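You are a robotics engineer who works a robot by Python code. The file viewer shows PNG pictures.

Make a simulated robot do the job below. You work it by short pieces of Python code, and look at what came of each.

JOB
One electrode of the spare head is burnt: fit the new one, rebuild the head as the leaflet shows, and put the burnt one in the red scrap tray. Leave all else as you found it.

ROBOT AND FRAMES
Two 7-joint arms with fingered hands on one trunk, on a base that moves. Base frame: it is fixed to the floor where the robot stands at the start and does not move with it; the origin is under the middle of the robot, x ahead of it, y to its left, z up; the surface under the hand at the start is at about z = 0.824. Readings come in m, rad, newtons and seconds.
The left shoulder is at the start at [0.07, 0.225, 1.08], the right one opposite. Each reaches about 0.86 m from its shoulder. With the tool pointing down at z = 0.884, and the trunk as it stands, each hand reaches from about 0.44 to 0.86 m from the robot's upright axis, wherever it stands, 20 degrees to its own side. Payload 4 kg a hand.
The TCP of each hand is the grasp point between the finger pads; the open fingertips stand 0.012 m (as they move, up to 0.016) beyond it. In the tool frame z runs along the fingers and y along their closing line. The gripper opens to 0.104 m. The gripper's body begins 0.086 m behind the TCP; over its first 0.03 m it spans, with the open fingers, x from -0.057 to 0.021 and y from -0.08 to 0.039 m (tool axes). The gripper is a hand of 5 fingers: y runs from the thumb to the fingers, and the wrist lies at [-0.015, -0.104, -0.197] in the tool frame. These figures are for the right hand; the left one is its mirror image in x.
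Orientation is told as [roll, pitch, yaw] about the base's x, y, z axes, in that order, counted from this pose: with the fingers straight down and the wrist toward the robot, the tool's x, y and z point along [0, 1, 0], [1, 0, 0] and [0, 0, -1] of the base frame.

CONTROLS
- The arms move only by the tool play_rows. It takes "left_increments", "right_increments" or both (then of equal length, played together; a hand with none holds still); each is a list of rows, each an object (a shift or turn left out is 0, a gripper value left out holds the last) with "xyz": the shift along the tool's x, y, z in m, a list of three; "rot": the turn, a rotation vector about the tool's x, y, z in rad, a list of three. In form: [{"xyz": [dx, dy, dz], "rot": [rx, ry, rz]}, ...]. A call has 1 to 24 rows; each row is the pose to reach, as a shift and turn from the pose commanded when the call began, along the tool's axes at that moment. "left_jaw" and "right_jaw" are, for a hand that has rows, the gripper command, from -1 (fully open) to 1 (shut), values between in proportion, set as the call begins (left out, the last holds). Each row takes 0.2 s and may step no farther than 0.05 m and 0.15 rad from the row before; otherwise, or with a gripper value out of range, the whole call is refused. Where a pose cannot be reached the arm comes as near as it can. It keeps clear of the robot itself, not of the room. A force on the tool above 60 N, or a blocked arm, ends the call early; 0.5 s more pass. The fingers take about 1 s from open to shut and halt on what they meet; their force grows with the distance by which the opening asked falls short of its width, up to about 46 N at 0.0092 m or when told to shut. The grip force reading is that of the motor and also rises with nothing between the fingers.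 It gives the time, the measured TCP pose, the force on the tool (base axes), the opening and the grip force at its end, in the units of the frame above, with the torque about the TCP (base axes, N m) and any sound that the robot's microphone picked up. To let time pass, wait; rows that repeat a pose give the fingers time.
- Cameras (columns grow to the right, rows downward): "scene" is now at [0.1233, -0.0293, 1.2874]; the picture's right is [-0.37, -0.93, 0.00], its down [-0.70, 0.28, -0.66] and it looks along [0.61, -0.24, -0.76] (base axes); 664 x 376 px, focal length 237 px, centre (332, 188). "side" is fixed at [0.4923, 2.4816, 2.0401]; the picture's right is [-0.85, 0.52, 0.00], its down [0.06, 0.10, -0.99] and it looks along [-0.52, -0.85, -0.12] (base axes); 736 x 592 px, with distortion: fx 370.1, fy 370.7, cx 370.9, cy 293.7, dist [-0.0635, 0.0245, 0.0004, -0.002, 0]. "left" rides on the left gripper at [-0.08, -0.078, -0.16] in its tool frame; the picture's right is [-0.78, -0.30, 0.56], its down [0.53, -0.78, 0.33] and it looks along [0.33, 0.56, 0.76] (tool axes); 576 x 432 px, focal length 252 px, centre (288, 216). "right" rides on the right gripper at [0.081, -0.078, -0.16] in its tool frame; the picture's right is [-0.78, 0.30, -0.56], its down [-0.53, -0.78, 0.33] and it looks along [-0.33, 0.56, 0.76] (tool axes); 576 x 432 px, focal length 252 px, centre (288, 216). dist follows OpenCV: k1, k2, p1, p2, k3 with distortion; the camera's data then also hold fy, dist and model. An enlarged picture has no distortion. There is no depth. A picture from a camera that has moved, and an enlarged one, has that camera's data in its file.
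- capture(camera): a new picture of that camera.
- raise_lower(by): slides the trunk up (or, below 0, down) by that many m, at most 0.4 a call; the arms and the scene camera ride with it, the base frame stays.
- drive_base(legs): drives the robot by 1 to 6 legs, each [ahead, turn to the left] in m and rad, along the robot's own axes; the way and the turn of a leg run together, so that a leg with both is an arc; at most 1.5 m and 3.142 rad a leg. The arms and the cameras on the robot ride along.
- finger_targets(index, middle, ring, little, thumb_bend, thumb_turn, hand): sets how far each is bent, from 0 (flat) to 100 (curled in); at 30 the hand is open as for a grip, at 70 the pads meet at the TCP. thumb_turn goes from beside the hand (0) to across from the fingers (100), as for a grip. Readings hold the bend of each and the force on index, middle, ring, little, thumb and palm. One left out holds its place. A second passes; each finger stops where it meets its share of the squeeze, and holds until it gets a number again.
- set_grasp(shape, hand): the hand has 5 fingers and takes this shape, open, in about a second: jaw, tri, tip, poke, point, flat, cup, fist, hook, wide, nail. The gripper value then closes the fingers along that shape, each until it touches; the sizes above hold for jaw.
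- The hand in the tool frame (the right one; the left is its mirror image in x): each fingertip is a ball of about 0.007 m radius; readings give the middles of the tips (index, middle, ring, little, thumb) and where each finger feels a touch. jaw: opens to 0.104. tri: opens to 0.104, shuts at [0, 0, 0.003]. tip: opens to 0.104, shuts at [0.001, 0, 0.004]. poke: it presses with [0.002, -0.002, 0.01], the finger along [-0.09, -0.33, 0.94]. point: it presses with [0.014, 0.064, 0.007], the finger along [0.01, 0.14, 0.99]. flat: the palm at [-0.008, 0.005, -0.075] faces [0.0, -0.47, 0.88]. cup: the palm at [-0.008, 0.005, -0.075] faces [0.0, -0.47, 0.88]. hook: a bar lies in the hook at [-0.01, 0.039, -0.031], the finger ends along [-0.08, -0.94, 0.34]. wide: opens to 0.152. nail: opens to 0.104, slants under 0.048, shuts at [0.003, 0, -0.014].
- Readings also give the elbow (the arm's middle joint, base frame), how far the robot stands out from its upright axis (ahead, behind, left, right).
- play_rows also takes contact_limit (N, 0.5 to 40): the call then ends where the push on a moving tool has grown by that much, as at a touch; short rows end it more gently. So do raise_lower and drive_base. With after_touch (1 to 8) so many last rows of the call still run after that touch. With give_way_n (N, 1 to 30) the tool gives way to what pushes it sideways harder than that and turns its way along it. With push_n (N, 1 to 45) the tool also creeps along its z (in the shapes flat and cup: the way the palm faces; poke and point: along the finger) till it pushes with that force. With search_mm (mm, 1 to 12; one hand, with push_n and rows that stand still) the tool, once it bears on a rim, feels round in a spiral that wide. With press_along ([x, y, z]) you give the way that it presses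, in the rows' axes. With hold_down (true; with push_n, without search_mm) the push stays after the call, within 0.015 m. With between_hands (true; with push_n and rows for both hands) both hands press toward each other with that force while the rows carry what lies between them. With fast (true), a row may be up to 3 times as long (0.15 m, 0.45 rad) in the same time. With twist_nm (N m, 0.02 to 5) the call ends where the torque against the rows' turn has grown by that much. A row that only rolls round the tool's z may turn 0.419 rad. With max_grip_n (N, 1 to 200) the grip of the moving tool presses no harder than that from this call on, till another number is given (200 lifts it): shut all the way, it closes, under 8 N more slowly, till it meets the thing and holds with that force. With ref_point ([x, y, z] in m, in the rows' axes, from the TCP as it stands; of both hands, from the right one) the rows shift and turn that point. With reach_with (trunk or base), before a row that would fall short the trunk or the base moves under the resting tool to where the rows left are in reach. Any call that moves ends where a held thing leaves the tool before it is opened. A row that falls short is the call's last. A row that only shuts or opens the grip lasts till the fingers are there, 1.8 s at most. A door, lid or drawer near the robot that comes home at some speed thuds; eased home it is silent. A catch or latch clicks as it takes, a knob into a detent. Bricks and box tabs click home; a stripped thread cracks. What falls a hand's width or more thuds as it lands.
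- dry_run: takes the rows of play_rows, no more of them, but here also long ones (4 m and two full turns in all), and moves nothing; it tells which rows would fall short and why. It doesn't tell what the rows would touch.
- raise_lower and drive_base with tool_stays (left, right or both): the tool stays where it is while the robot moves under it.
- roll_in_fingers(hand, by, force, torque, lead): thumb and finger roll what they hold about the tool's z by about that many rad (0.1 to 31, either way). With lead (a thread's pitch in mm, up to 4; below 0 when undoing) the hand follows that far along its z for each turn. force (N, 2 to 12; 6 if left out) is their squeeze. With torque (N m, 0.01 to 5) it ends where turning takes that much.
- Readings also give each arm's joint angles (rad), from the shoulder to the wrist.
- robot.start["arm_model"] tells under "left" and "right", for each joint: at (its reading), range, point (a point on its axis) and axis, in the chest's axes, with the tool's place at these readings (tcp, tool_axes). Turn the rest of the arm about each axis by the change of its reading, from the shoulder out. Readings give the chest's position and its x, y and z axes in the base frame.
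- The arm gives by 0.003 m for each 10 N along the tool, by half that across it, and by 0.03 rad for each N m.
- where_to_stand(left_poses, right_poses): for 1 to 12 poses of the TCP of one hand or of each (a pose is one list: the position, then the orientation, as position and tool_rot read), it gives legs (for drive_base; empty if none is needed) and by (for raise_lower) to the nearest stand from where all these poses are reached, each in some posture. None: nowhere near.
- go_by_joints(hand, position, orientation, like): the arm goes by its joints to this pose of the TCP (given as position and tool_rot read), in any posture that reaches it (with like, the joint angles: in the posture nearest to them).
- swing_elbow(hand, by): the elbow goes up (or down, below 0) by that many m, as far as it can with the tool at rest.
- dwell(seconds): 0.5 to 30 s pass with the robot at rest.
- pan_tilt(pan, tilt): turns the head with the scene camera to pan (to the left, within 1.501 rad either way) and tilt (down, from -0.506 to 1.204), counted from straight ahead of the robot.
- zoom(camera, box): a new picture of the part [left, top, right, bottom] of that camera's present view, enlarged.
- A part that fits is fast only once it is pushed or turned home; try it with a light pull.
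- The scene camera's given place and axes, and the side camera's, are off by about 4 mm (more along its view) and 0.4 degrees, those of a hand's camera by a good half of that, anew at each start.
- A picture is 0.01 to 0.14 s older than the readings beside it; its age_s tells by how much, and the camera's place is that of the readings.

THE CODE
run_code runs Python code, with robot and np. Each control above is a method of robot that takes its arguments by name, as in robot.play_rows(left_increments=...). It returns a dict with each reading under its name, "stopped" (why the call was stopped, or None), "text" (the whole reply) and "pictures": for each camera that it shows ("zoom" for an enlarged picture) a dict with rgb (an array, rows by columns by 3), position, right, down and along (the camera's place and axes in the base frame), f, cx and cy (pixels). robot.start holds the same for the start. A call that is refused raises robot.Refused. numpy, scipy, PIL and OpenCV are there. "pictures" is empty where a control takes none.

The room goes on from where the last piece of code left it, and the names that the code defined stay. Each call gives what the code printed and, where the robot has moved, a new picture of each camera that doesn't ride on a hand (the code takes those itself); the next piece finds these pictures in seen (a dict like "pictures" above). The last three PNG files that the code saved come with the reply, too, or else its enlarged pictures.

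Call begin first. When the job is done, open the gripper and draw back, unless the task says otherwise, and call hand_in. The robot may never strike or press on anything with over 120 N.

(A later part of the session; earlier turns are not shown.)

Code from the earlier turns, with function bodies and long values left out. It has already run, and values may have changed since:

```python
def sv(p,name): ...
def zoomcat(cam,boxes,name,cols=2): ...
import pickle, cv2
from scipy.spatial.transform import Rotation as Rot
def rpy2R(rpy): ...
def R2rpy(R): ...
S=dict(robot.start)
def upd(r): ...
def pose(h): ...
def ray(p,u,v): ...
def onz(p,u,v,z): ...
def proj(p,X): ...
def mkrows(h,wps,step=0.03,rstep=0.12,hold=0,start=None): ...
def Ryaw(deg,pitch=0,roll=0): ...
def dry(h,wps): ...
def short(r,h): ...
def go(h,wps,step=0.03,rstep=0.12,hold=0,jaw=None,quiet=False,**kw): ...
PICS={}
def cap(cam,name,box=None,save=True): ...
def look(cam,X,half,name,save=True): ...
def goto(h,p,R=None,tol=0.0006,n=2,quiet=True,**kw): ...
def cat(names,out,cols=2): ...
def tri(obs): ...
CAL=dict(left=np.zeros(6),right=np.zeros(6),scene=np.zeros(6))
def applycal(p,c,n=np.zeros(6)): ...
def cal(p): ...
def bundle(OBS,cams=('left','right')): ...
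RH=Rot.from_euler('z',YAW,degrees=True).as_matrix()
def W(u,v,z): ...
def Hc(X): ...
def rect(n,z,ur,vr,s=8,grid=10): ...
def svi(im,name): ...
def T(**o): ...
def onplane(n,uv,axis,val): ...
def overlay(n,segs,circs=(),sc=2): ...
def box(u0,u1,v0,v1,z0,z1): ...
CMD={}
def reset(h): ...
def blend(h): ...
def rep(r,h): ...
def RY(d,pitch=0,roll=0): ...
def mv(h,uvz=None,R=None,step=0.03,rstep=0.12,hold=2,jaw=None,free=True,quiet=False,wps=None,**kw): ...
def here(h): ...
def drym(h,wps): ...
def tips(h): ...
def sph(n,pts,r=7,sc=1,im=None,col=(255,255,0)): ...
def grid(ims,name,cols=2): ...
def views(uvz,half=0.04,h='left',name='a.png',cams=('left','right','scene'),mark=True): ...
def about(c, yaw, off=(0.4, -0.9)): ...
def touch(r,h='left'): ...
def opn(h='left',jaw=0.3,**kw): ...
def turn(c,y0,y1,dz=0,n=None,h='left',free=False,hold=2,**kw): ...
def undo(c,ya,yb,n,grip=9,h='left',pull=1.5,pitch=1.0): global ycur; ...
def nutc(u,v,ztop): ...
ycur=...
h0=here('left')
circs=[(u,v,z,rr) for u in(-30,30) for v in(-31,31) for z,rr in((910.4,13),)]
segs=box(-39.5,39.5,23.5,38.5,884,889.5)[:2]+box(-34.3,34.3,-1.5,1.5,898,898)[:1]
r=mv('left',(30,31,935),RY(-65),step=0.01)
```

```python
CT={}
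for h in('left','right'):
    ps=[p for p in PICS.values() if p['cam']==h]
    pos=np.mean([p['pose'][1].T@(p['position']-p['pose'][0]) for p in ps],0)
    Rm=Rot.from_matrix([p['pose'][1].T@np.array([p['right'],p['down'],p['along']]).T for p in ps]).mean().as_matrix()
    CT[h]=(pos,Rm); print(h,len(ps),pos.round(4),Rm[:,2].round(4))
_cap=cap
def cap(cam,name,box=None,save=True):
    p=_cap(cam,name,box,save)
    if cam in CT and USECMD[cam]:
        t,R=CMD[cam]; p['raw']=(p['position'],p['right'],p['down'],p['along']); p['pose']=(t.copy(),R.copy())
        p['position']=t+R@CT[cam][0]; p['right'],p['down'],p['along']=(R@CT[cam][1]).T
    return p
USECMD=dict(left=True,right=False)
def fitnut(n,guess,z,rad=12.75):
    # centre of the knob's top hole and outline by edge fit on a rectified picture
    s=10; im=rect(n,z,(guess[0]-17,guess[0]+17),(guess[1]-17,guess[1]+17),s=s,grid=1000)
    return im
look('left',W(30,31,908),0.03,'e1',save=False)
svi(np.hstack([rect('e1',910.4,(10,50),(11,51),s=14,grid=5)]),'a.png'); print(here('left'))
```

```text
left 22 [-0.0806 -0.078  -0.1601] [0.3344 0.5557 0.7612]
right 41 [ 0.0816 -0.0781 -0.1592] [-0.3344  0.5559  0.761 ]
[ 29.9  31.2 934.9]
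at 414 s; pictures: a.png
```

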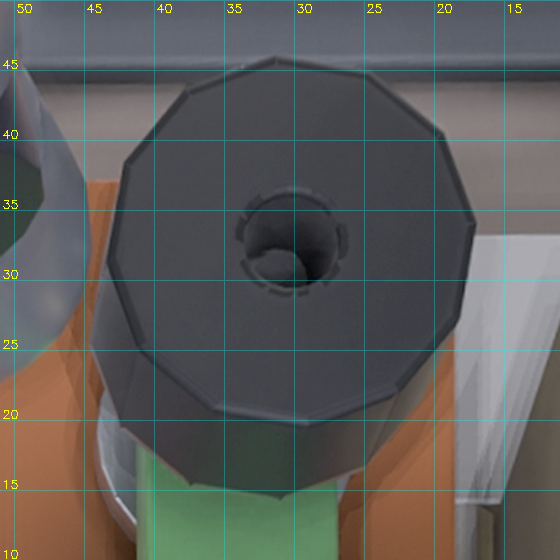

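```python
def intool(n,uv,z):
    p=dict(PICS[n]); h=p['cam']; p['position']=CT[h][0]; p['right'],p['down'],p['along']=CT[h][1].T
    p=applycal(p,CAL[h]); return (onz(p,uv[0],uv[1],z/1000)*1000).round(1)
for n,uv in(('a2',(244,181)),('nutA',(259,202)),('n54',(238,191)),('n62',(242,205)),('n43',(232,203)),('s5',(213,184))):
    print(n,intool(n,uv,-2))
# size of the knob in the present picture gives its distance
im=sph('e1',[]); svi(cv2.resize(im,None,fx=2,fy=2,interpolation=cv2.INTER_CUBIC),'a.png')
im=sph('a2',[]); svi(cv2.resize(im,None,fx=2,fy=2,interpolation=cv2.INTER_CUBIC),'b.png')
```

```text
a2 [ 0.  1. -2.]
nutA [-14.4 -13.8  -2. ]
n54 [ 0.6  0.5 -2. ]
n62 [ 0.9  0.7 -2. ]
n43 [ 1.3  0.1 -2. ]
s5 [-0.5  1.1 -2. ]
at 414 s; pictures: a.png, b.png
```

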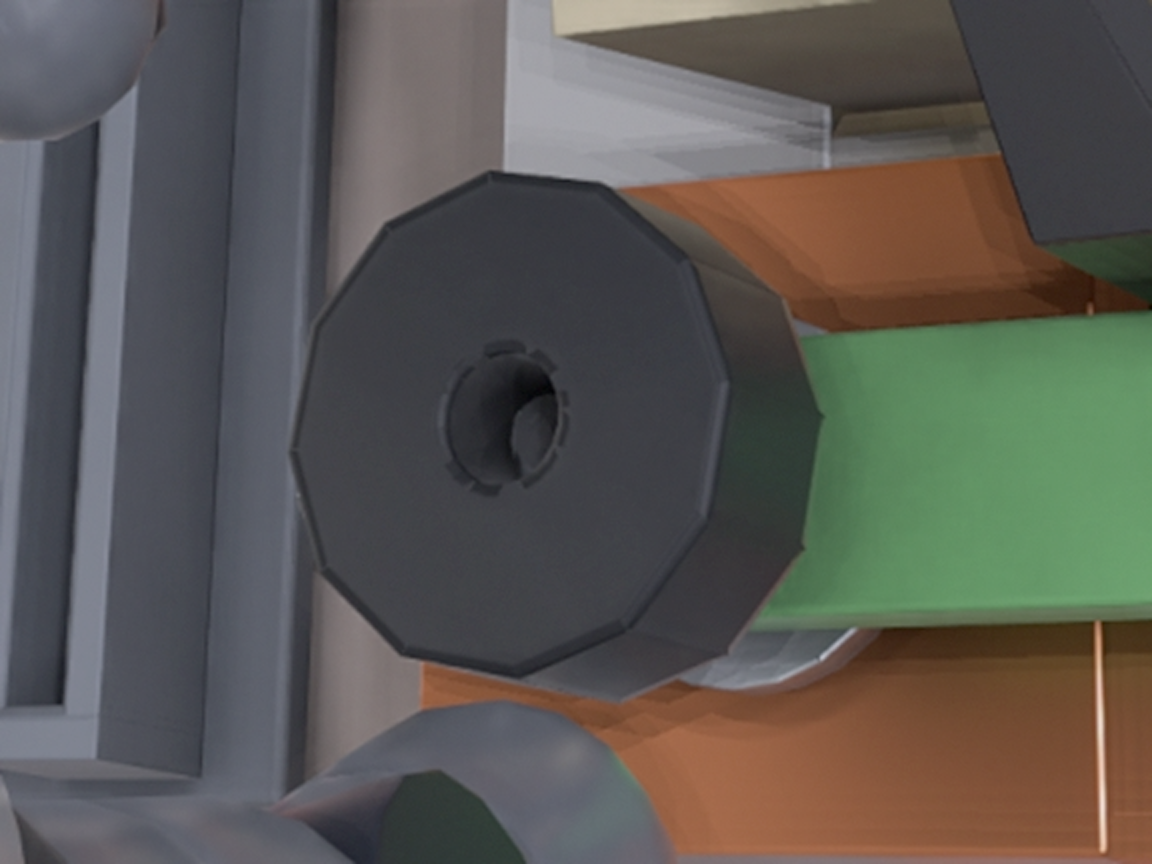

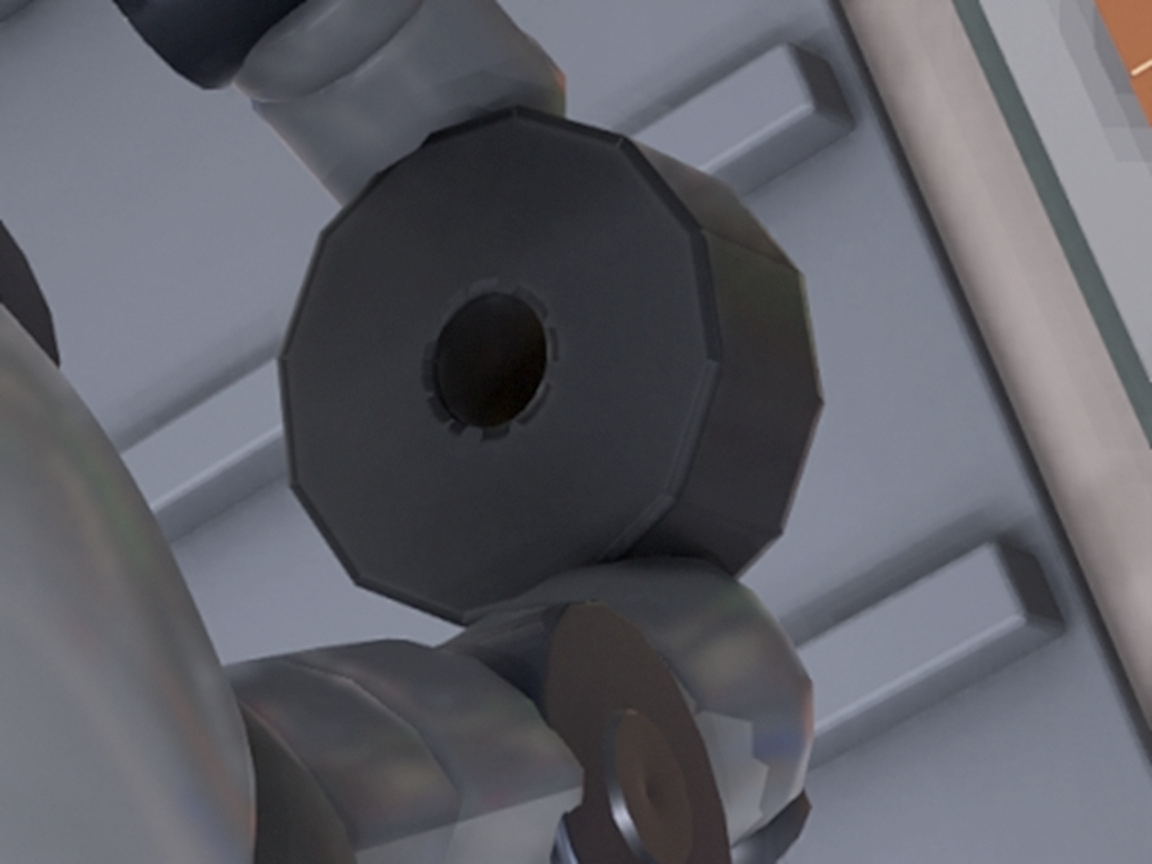

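```python
def circfit(P):
    P=np.array(P); A=np.c_[2*P[:,:2],np.ones(len(P))]; s=np.linalg.lstsq(A,(P[:,:2]**2).sum(1),rcond=None)[0]; R=np.sqrt(s[2]+s[0]**2+s[1]**2)
    return s[:2].round(2),round(R,3),np.abs(np.linalg.norm(P[:,:2]-s[:2],axis=1)-R).max().round(2)
def intool(n,uv,z):
    p=dict(PICS[n]); h=p['cam']; p['position']=CT[h][0]; p['right'],p['down'],p['along']=CT[h][1].T
    p=applycal(p,CAL[h]); return (onz(p,uv[0],uv[1],z/1000)*1000)
Ve=np.array([(492,172),(607,183),(692,261),(729,384),(708,517),(628,629),(521,677),(402,653),(321,570),(291,453),(314,327),(387,225)])/2
Va=np.array([(515,107),(627,137),(705,229),(719,361),(675,497),(466,623),(356,585),(291,484),(279,358),(322,234)])/2
print(circfit([intool('e1',v,24.5) for v in Ve]),circfit([intool('a2',v,-2) for v in Va]))
mv('left',(31,31,921),None,step=0.005)
look('left',W(30,31,908),0.03,'e2',save=False); print(here('left'))
svi(cv2.resize(sph('e2',[]),None,fx=2,fy=2,interpolation=cv2.INTER_CUBIC),'a.png')
```

```text
(array([2.16, 2.1 ]), np.float64(13.209), np.float64(0.08)) (array([-0.22,  1.  ]), np.float64(13.277), np.float64(0.25))
t415.0 left H[ 31.5  29.9 921.4] rpy[ -0.1   0.4 -65.1] F[0.06, -0.26, -0.13] M[0.03, 0.01, -0.02] w0.0353 gf0.1 ff[0.0, 0.1, 0.0, 0.1, 0.0, 0.0]  
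[ 31.1  30.8 921.1]
at 415 s; pictures: scene, side, a.png
```

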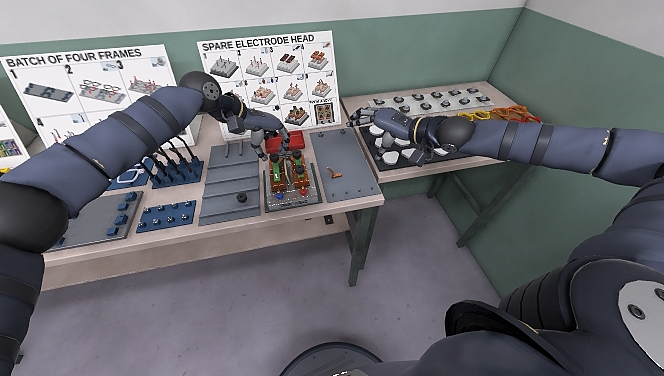

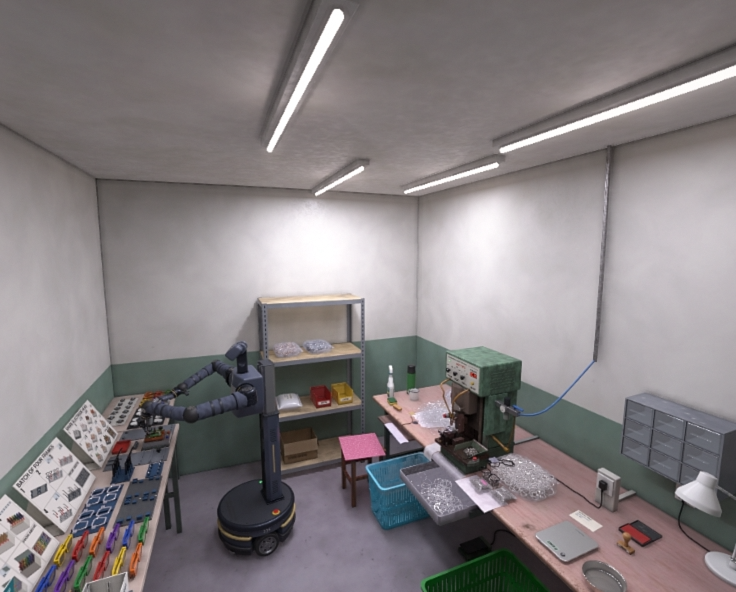

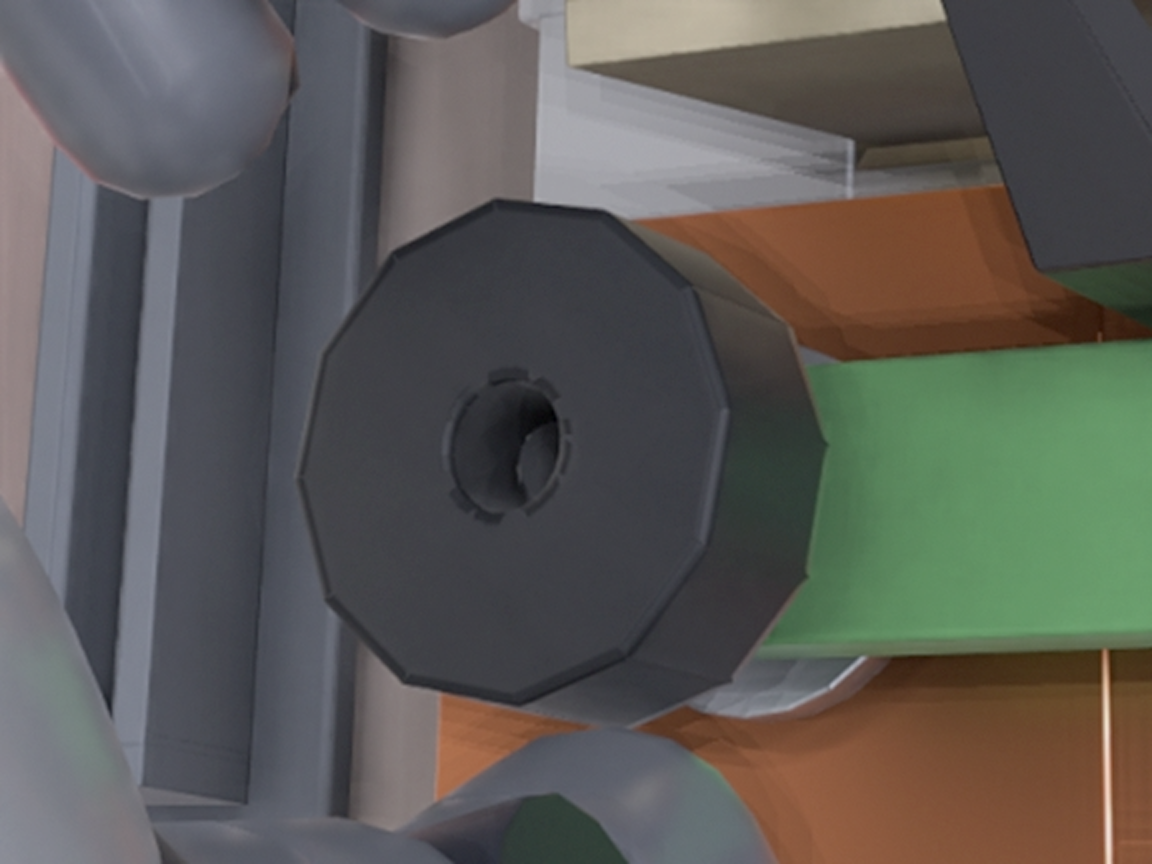

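```python
OFF=(0,0)
c=np.array([31.3,30.8,912.0])
r=mv('left',c,RY(-65),step=0.003,contact_limit=2,hold=3)
if not r['stopped']:
    r=mv('left',None,None,jaw=1,max_grip_n=10,hold=5,free=False); print(touch(r),np.array(S['left_fingertips'])[[0,1,4]].tolist())
    r=mv('left',None,None,jaw=1,max_grip_n=25,hold=5,free=False); print(touch(r),np.array(S['left_fingertips'])[[0,1,4]].tolist())
views((30,31,905),mark=False)
```

```text
t416.6 left H[ 31.3  31.5 912.1] rpy[  0.    0.3 -65.1] F[-0.09, -0.49, 0.31] M[0.02, -0.04, -0.01] w0.0353 gf0.1 ff[0.0, 0.1, 0.1, 0.0, 0.1, 0.0]  
t419.0 left H[ 31.2  31.5 911.9] rpy[ -0.1   0.2 -65.1] F[-0.43, -0.13, 0.13] M[-0.01, -0.02, 0.05] w0.0173 gf9.8 ff[5.4, 5.0, 0.0, 0.0, 9.8, 0.1]  
['left_touch: [[-0.0057, 0.0096, 0.0033], [0.0062, 0.0117, 0.0042], -, -, [0.0004, -0.0122, 0.0033]]'] [[-0.0092, 0.0147, 0.004], [0.0094, 0.016, 0.0036], [-0.0011, -0.0172, 0.0034]]
t420.3 left H[ 31.3  31.9 911.7] rpy[ -0.1   0.3 -65.1] F[-0.88, 0.48, -0.05] M[0.02, 0.01, 0.01] w0.0158 gf17.4 ff[8.4, 7.1, 0.0, 0.1, 16.8, 0.0]  
['left_touch: [[-0.007, 0.0105, 0.0039], [0.0058, 0.0119, 0.0041], -, -, [-0.0005, -0.0123, 0.0024]]'] [[-0.0102, 0.0134, 0.0039], [0.0103, 0.015, 0.0029], [-0.0011, -0.0172, 0.0034]]
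at 420 s; pictures: scene, side, a.png
```

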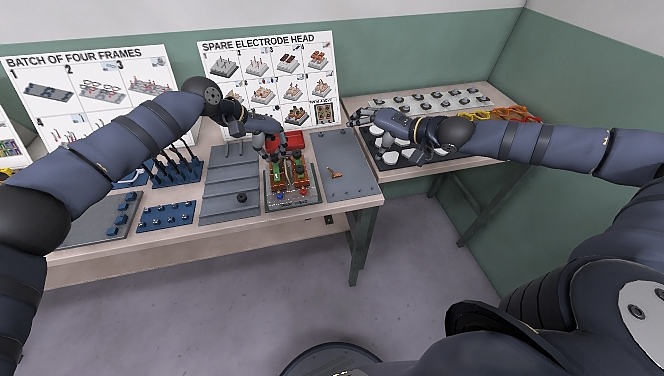

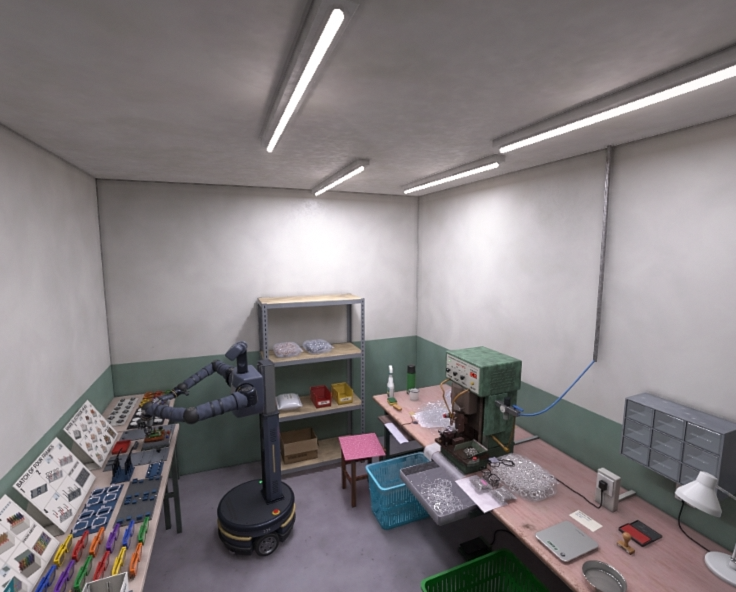

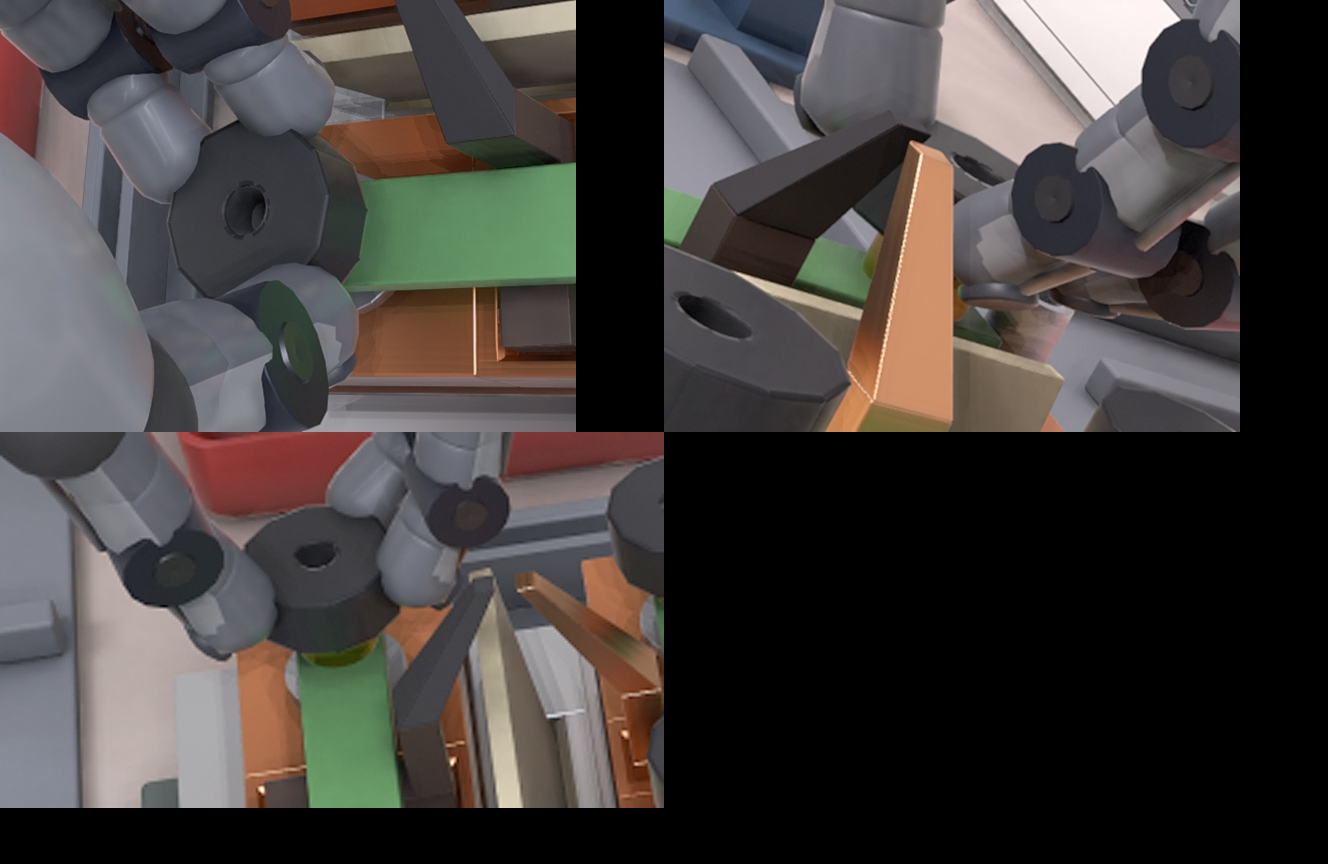

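```python
def FH(h='left'): return RH.T@np.array(S[h+'_mean force'])
def creep(c,y0,y1,st=6,h='left',Flim=7,Mlim=0.75,dzpt=0):
    global ycur
    n=int(np.ceil(abs(y1-y0)/st))
    for k in range(1,n+1):
        y=y0+(y1-y0)*k/n; c[2]+=dzpt*(y1-y0)/n/360
        r=mv(h,about(c,y,OFF),RY(y),hold=3,free=False,quiet=True); ycur=y
        F=FH(h); print('y%.0f'%y,'F',F.round(1),'Mz',S[h+'_moment'][2],'w',S[h+'_gripper_width'],'gf',S[h+'_grip_force'],S[h+'_finger forces'],np.array(S[h+'_fingertips'])[[0,1,4],0]*1000,[l for l in r['text'].split('\n') if 'sound' in l.lower()] or '')
        if r['stopped'] or np.linalg.norm(F)>Flim or abs(S[h+'_moment'][2])>Mlim: return False
    return True
print(creep(c,-65,-11))
views((30,31,905),mark=False)
```

```text
y-59 F [-2.9  1.5  0. ] Mz -0.07 w 0.0153 gf 25.1 [16.0, 12.5, 0.1, 0.0, 22.9, 0.0] [-8.4 10.3  0.7] 
y-53 F [-4.4 -1.  -0.2] Mz -0.17 w 0.0139 gf 24.6 [18.8, 13.0, 0.0, 0.1, 23.2, 0.1] [-7.8  9.1  2.9] 
y-47 F [-5.4 -0.9 -0. ] Mz -0.29 w 0.0132 gf 24.9 [22.7, 14.4, 0.0, 0.0, 25.7, 0.0] [-9.1  8.3  4. ] 
y-41 F [-3.1 -1.2 -0.2] Mz -0.25 w 0.0132 gf 25.0 [19.1, 9.8, 0.0, 0.0, 24.3, 0.0] [-8.3  9.8  2. ] 
y-35 F [-1.4 -0.5 -0.2] Mz -0.23 w 0.0131 gf 24.9 [22.8, 14.7, 0.0, 0.1, 23.0, 0.0] [-9.1  9.4 -0.6] 
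y-29 F [-0.5  2.4  0.1] Mz -0.11 w 0.0127 gf 25.1 [13.6, 10.6, 0.0, 0.0, 23.3, 0.0] [-11.3   8.1  -3.4] 
y-23 F [-1.2  2.4  0.3] Mz -0.14 w 0.0126 gf 24.5 [13.8, 11.9, 0.0, 0.0, 25.0, 0.0] [-11.2   7.6  -0.4] 
y-17 F [-2.6  2.3  0.4] Mz -0.16 w 0.0132 gf 25.0 [16.6, 9.6, 0.0, 0.0, 25.3, 0.0] [-10.5  10.2  -0.1] 
y-11 F [-2.1  1.9  0.5] Mz -0.13 w 0.0131 gf 24.4 [19.6, 15.2, 0.1, 0.0, 25.0, 0.0] [-8.8  8.8 -3.4] 
True
at 428 s; pictures: scene, side, a.png
```

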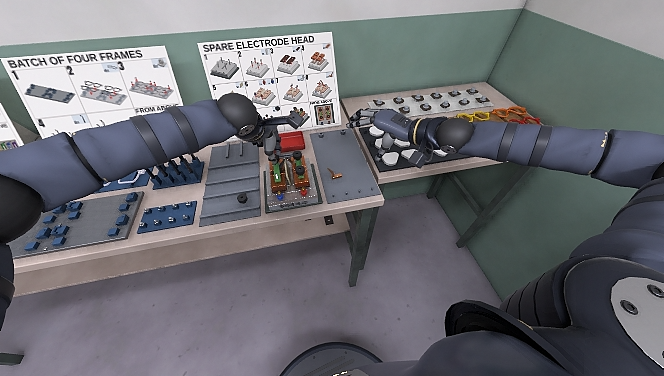

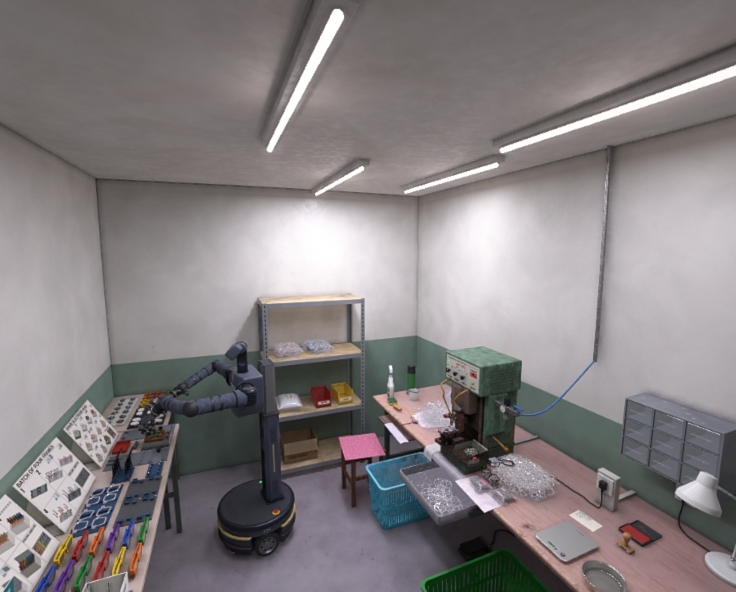

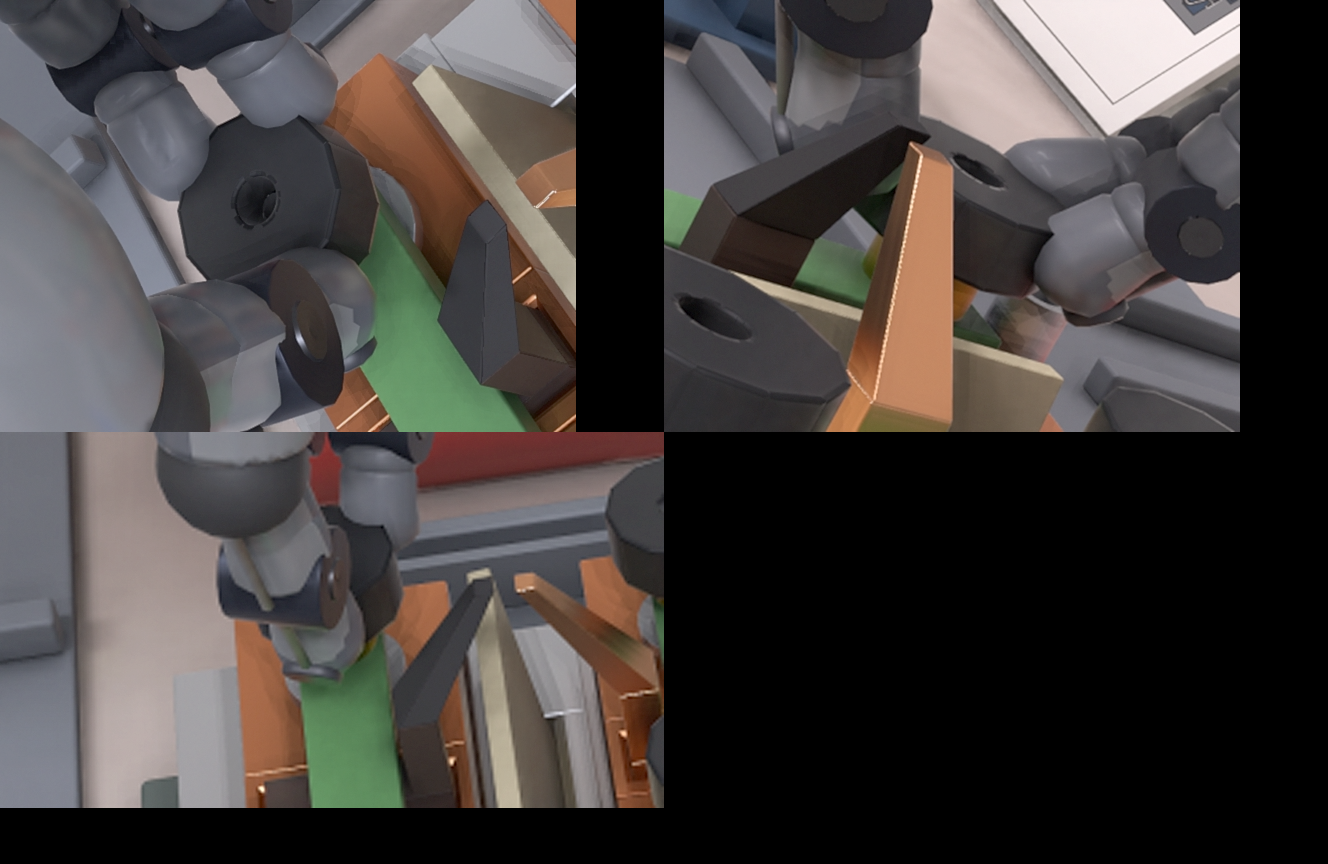

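```python
c=np.array([30.7,31.2,911.5])
opn(jaw=0.33); turn(c,ycur,-65,free=True); ycur=-65
r=mv('left',None,None,jaw=1,max_grip_n=22,hold=5,free=False); print(touch(r))
print(creep(c,-65,-11,st=9))
views((30,31,905),mark=False)
```

```text
t434.8 left H[ 30.7  31.4 911.6] rpy[  0.2  -0.2 -64.9] F[-0.29, -0.28, 0.07] M[0.0, 0.01, 0.0] w0.0179 gf15.4 ff[6.9, 6.7, 0.0, 0.0, 13.9, 0.0]  
['left_touch: [[-0.0062, 0.0095, 0.004], [0.0064, 0.0104, 0.0037], -, -, [0.0001, -0.0123, 0.0029]]']
y-56 F [-1.5 -0.1  0. ] Mz -0.07 w 0.0158 gf 19.3 [9.8, 6.0, 0.0, 0.0, 15.6, 0.0] [-9.   8.   1.7] 
y-47 F [-3.8  0.3 -0.1] Mz -0.13 w 0.0153 gf 22.0 [15.1, 8.9, 0.0, 0.0, 20.0, 0.0] [-9.   9.8  2.3] 
y-38 F [-3.6 -1.   0. ] Mz -0.1 w 0.0152 gf 21.7 [16.7, 9.3, 0.0, 0.1, 20.1, 0.1] [-9.   9.2  2.4] 
y-29 F [-0.6 -0.4  0.2] Mz -0.07 w 0.0151 gf 22.1 [18.7, 15.6, 0.1, 0.0, 19.8, 0.1] [-9.   9.2 -1. ] 
y-20 F [-0.3  1.2  0.4] Mz -0.1 w 0.0152 gf 22.5 [18.7, 15.9, 0.0, 0.0, 20.7, 0.0] [-9.   9.2  0.6] 
y-11 F [-0.7  0.7  0.1] Mz -0.09 w 0.0152 gf 21.5 [18.5, 15.3, 0.0, 0.1, 20.7, 0.0] [-9.   9.2  1.5] 
True
at 442 s; pictures: scene, side, a.png
```

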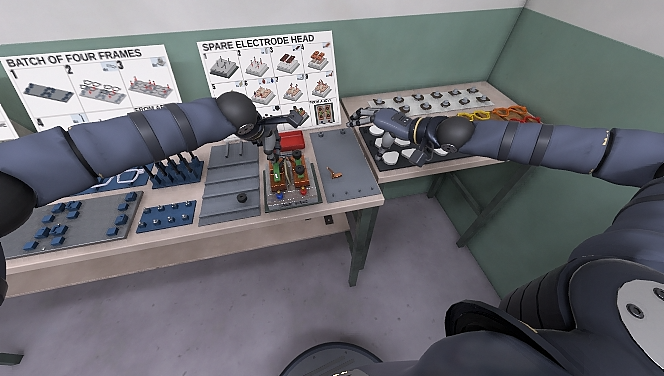

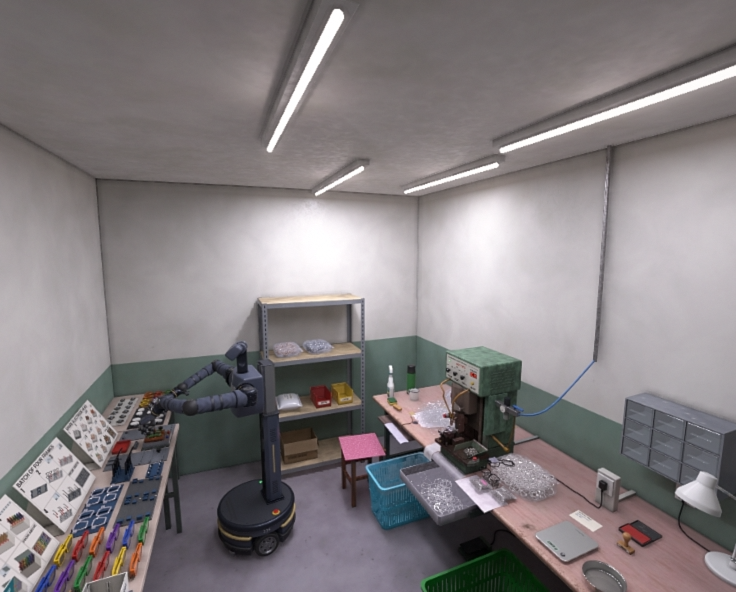

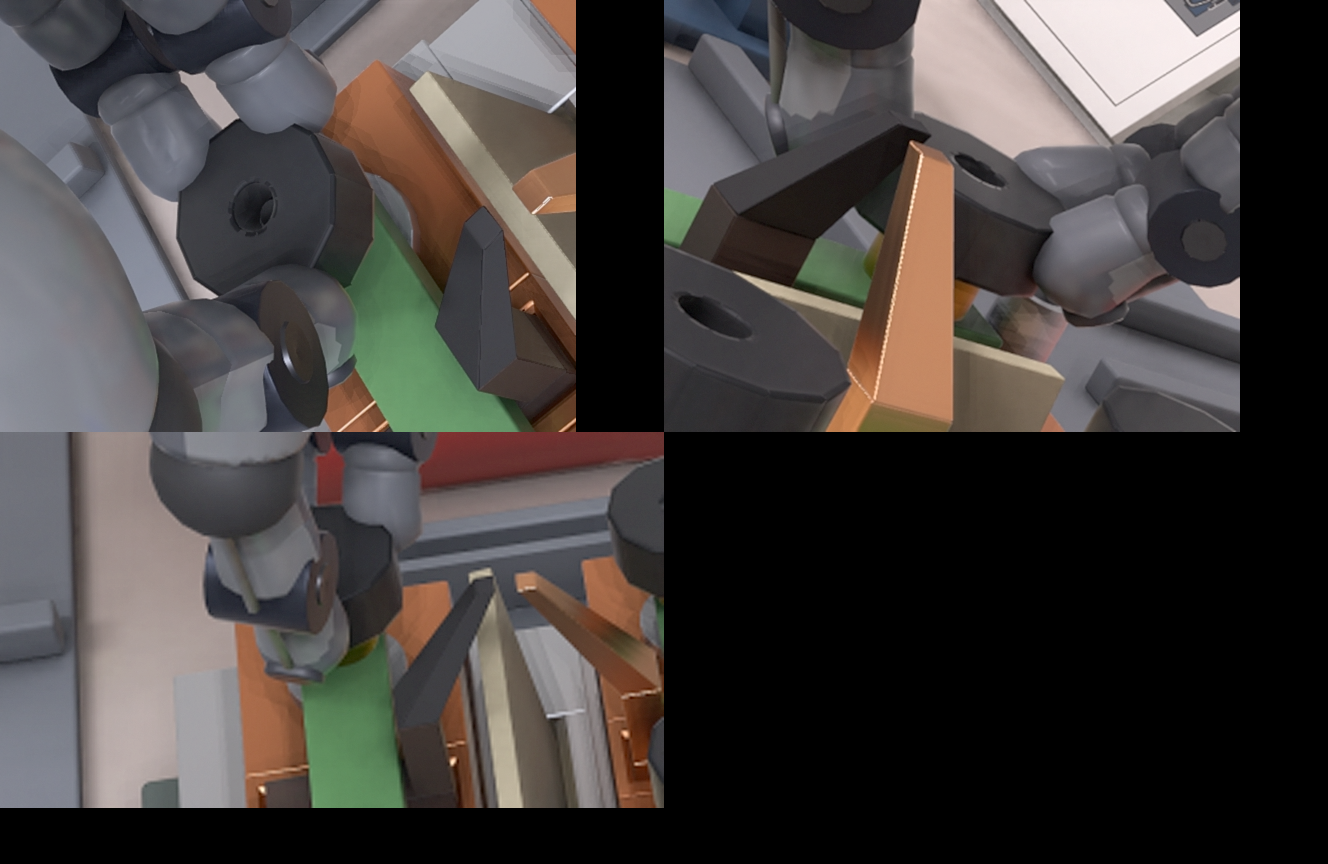

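```python
def undo(c,ya,yb,n,grip=9,h='left',pull=1.5,pitch=1.0,jaw=0.33,wmin=0.011):
    global ycur
    for i in range(n):
        opn(h,jaw=jaw); r=turn(c,ycur,ya,free=True,h=h,hold=1); ycur=ya
        if r['stopped']: return 'stop'
        r=mv(h,None,None,jaw=1,max_grip_n=grip,hold=2,free=False,quiet=True); tc=touch(r,h)
        dz=pitch*abs(yb-ya)/360
        r=turn(c,ya,yb,dz=dz,h=h,hold=1); ycur=yb; c[2]+=dz; Mz=S[h+'_moment'][2]
        if r['stopped']: return 'stop'
        r=mv(h,about(c+[0,0,pull],yb,OFF),RY(yb),hold=4,free=False,quiet=True); F=FH(h).round(1)
        print(i,'z%.2f'%c[2],'w',S[h+'_gripper_width'],'Mz',Mz,'F',F,[l for l in r['text'].split('\n') if 'sound' in l.lower()] or '')
        if S[h+'_gripper_width']<wmin: return 'lost'
        if F[2]>-0.9:
            r=mv(h,about(c+[0,0,pull+1.5],yb,OFF),RY(yb),hold=4,free=False,quiet=True); F=FH(h).round(1); print('  more',F)
            if F[2]>-1.0: return 'free'
    return 'more'
print(undo(c,-65,-11,2,grip=15,pitch=0.4))
print(undo(c,-65,-11,14,grip=9,pitch=0.4))
views((30,31,905),mark=False)
```

```text
0 z911.56 w 0.0174 Mz -0.01 F [-0.5 -1.4  0.2] 
  more [-1.4 -0.6 -2.5]
1 z911.62 w 0.0161 Mz 0.01 F [-2.  -2.9 -2.3] 
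more
0 z911.68 w 0.017 Mz 0.01 F [ 0.8 -0.8 -2.3] 
1 z911.74 w 0.0155 Mz -0.01 F [ 1.5 -3.3 -1.1] 
2 z911.80 w 0.0183 Mz -0.03 F [-1.3  1.9 -1.3] 
3 z911.86 w 0.0161 Mz -0.05 F [-1.   0.9 -1. ] 
4 z911.92 w 0.0166 Mz -0.02 F [-0.9 -0.8 -0.1] 
  more [-1.3  0.1 -2.9]
5 z911.98 w 0.016 Mz -0.05 F [-1.8 -0.2 -1.6] 
6 z912.04 w 0.0156 Mz -0.01 F [-1.4 -2.9 -1.6] 
7 z912.10 w 0.0162 Mz -0.02 F [-1.1 -1.4 -0.2] 
  more [-1.9 -2.4 -2.9]
8 z912.16 w 0.0171 Mz -0.02 F [-0.9  0.7 -1.4] 
9 z912.22 w 0.0189 Mz 0.0 F [-1.4 -1.8 -2.4] 
10 z912.28 w 0.0159 Mz -0.05 F [-1.  -0.3 -0.5] 
  more [-2.  -0.1 -3. ]
11 z912.34 w 0.019 Mz -0.05 F [ 0.5 -2.4 -1. ] 
12 z912.40 w 0.0168 Mz -0.02 F [-3.5 -0.7 -2.6] 
13 z912.46 w 0.0196 Mz -0.02 F [-0.2 -1.3 -2.5] 
more
at 592 s; pictures: scene, side, a.png
```

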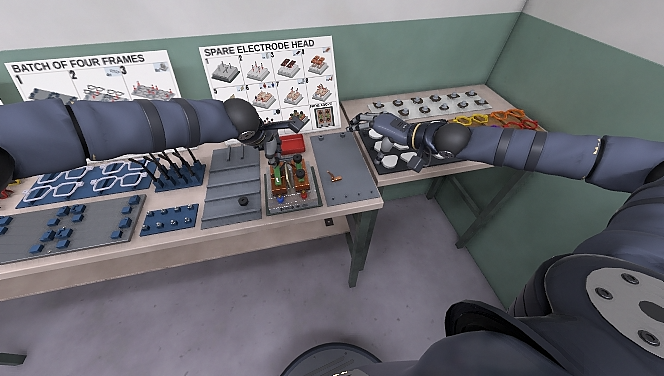

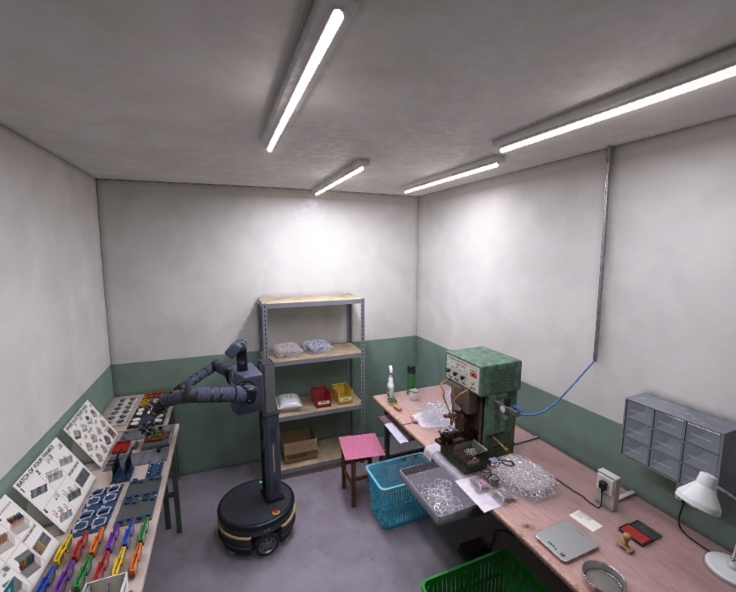

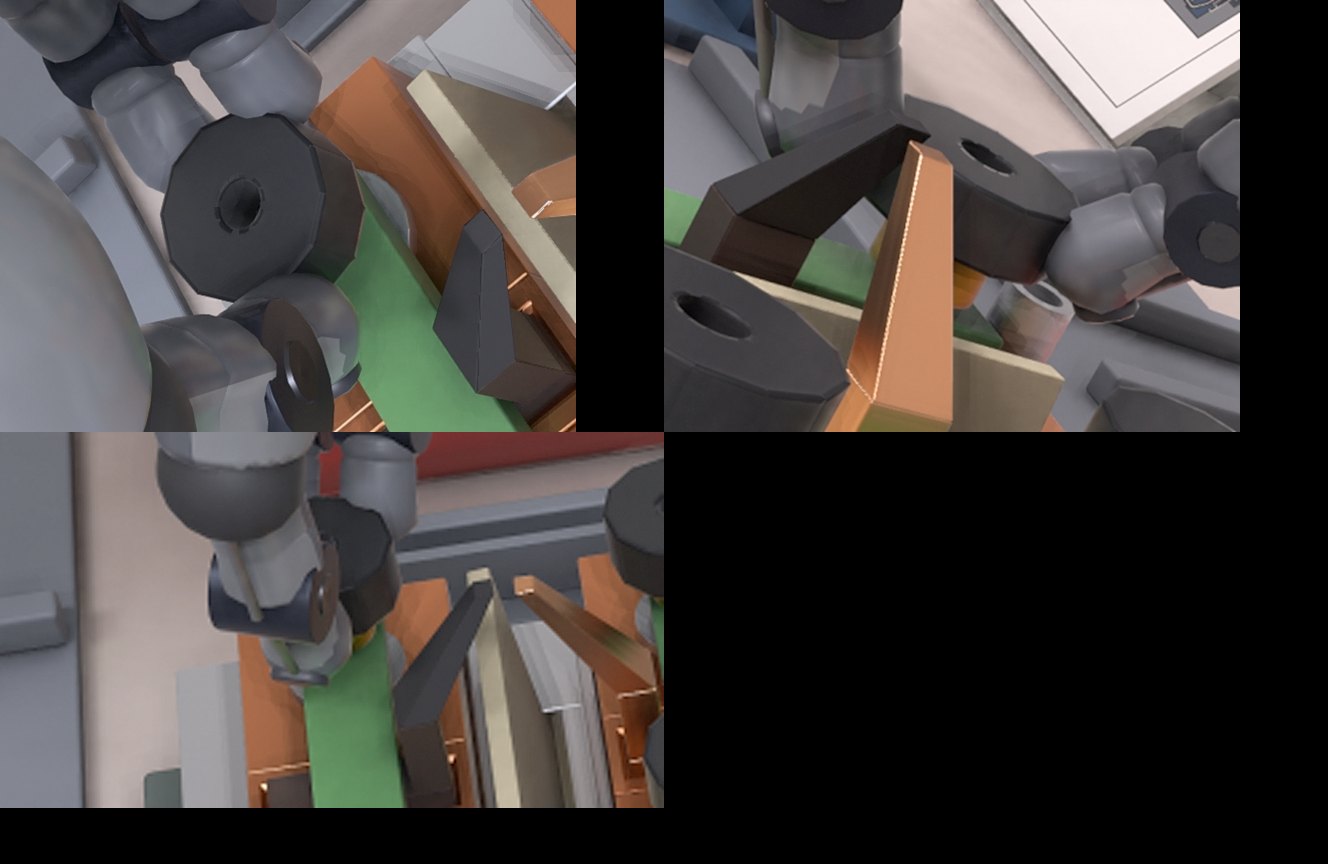

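```python
c+=[-0.4,-0.3,0]
res=undo(c,-65,-11,16,grip=9,pitch=0.8); print(res,S['trunk travel left (down, up)'])
views((30,31,905),mark=False)
```

```text
0 z912.58 w 0.0166 Mz -0.04 F [ 0.7 -0.4 -2.9] 
1 z912.70 w 0.0173 Mz -0.04 F [ 0.3  2.4 -1.9] 
2 z912.82 w 0.0187 Mz -0.05 F [ 0.5  0.3 -1.2] 
3 z912.94 w 0.0175 Mz -0.03 F [ 2.  -1.6  0.4] 
  more [ 1.8 -0.6 -3.5]
4 z913.06 w 0.0161 Mz -0.03 F [ 0.5 -2.5  1. ] 
  more [ 2.  -3.6 -1.8]
5 z913.18 w 0.0163 Mz -0.02 F [ 0.9 -0.5 -3.3] 
6 z913.30 w 0.0162 Mz -0.01 F [ 1.4 -3.6  0. ] 
  more [ 1.3 -3.2 -1.4]
7 z913.42 w 0.0164 Mz -0.04 F [ 0.1  2.2 -2.5] 
8 z913.54 w 0.0161 Mz -0.03 F [ 0.4 -1.3 -1.4] 
9 z913.66 w 0.0175 Mz -0.02 F [ 2.2  0.1 -0.2] 
  more [ 0.3  0.  -0.1]
free [-0.643, 0.297]
at 690 s; pictures: scene, side, a.png
```

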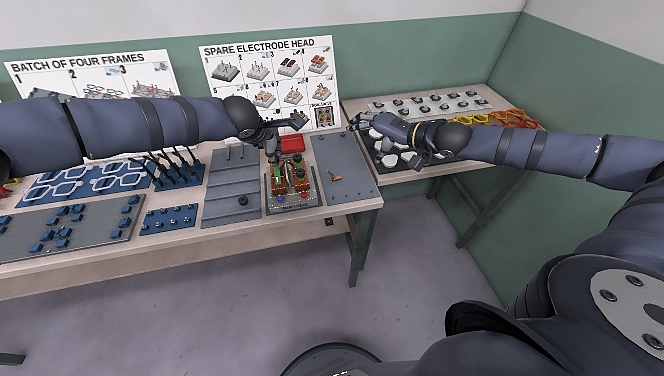

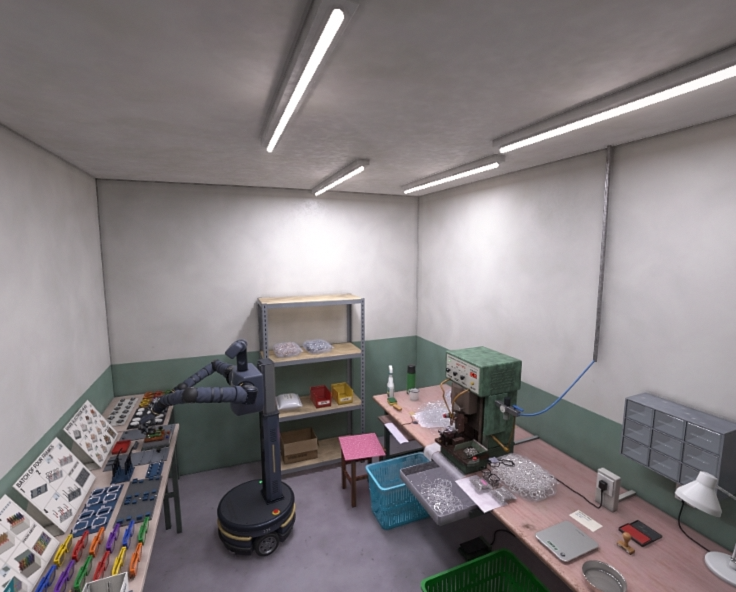

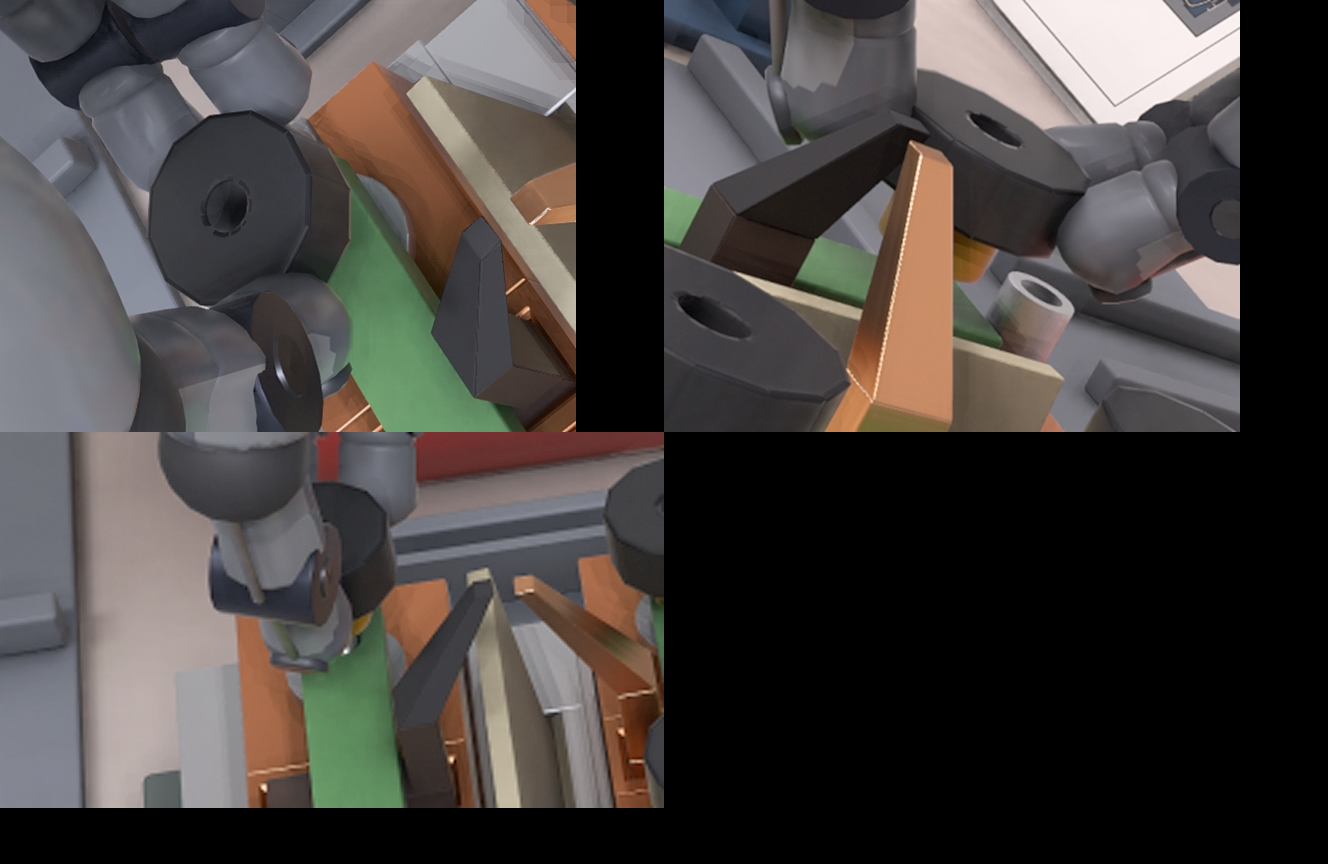

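```python
ok=True
for dz in(6,10,16):
    r=mv('left',about(c+[0,0,dz],-11,OFF),RY(-11),hold=3,free=False,step=0.004)
    if S['left_mean force'][2]<-2: ok=False;break
if ok:
    mv('left',(c[0],c[1],965),None,step=0.008)
    print(drym('left',[((85,135,960),RY(-60)),((85,135,841),None)]))
    mv('left',(85,135,950),RY(-60))
    mv('left',(85,135,855),None,step=0.015)
    mv('left',(85,135,852),None,step=0.015); hB=here('left')
    r=mv('left',(85,135,836),None,step=0.002,contact_limit=1.5,free=False)
    r=mv('left',None,None,hold=4,free=False)
    look('left',W(85,135,838),0.04,'a3',save=False); look('scene',W(85,135,838),0.05,'a4',save=False)
    grid([sph('a3',[]),sph('a4',[])],'a.png')
```

```text
t690.8 left H[ 29.6  30.1 918.4] rpy[  0.   -0.2 -10.6] F[0.7, -0.24, -0.97] M[0.03, 0.01, -0.01] w0.0175 gf6.5 ff[3.3, 5.7, 0.0, 0.0, 5.8, 0.0]  
t691.7 left H[ 31.5  30.3 923.3] rpy[  0.   -0.2 -10.6] F[-0.1, -0.18, -0.39] M[0.01, 0.01, 0.06] w0.0177 gf6.2 ff[2.8, 5.4, 0.1, 0.0, 5.8, 0.0]  
t693.0 left H[ 31.   31.6 929.7] rpy[  0.   -0.2 -10.6] F[0.08, -0.28, -0.25] M[-0.02, 0.0, -0.01] w0.017 gf9.0 ff[4.2, 4.8, 0.1, 0.1, 8.3, 0.1]  
t694.6 left H[ 29.4  29.8 963.9] rpy[  0.    0.1 -10.8] F[-0.44, -0.19, 0.1] M[0.0, -0.02, -0.01] w0.0171 gf8.7 ff[4.9, 3.9, 0.0, 0.0, 8.3, 0.1]  
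every row is in reach
t696.9 left H[ 83.9 133.9 951.2] rpy[ -0.1   0.2 -59.7] F[0.05, 0.01, -0.09] M[-0.02, 0.0, -0.01] w0.017 gf9.2 ff[4.8, 4.4, 0.0, 0.0, 8.7, 0.0]  
t698.7 left H[ 83.8 136.5 853.6] rpy[ -0.1   0.2 -59.7] F[0.19, 0.14, -0.41] M[-0.01, -0.05, 0.04] w0.017 gf9.4 ff[4.7, 4.4, 0.0, 0.1, 8.5, 0.0]  
t699.4 left H[ 84.3 136.2 851.3] rpy[ -0.1   0.2 -59.6] F[-0.16, -0.49, -0.69] M[-0.02, -0.01, 0.01] w0.017 gf8.8 ff[4.8, 4.5, 0.0, 0.1, 8.5, 0.0]  
t701.3 left H[ 84.5 135.3 843.7] rpy[ -0.1   0.2 -59.6] F[1.4, 0.6, 1.4] M[-0.04, -0.01, 0.03] w0.0171 gf9.0 ff[5.5, 3.6, 0.0, 0.0, 8.6, 0.0] stopped in row 7 (left hand): the force on the tool changed by as much as was asked; the commanded pose now lies on the row's line, as far along as the tool got ["stopped in row 7 (left hand): the force on the tool changed by as much as was asked; the commanded pose now lies on the row's line, as far along as the tool got"]
t702.3 left H[ 84.5 135.3 843.7] rpy[ -0.1   0.2 -59.6] F[0.09, 0.17, 0.78] M[0.01, -0.01, 0.01] w0.0171 gf9.0 ff[5.5, 3.5, 0.1, 0.1, 8.6, 0.0]
at 702 s; pictures: scene, side, a.png
```

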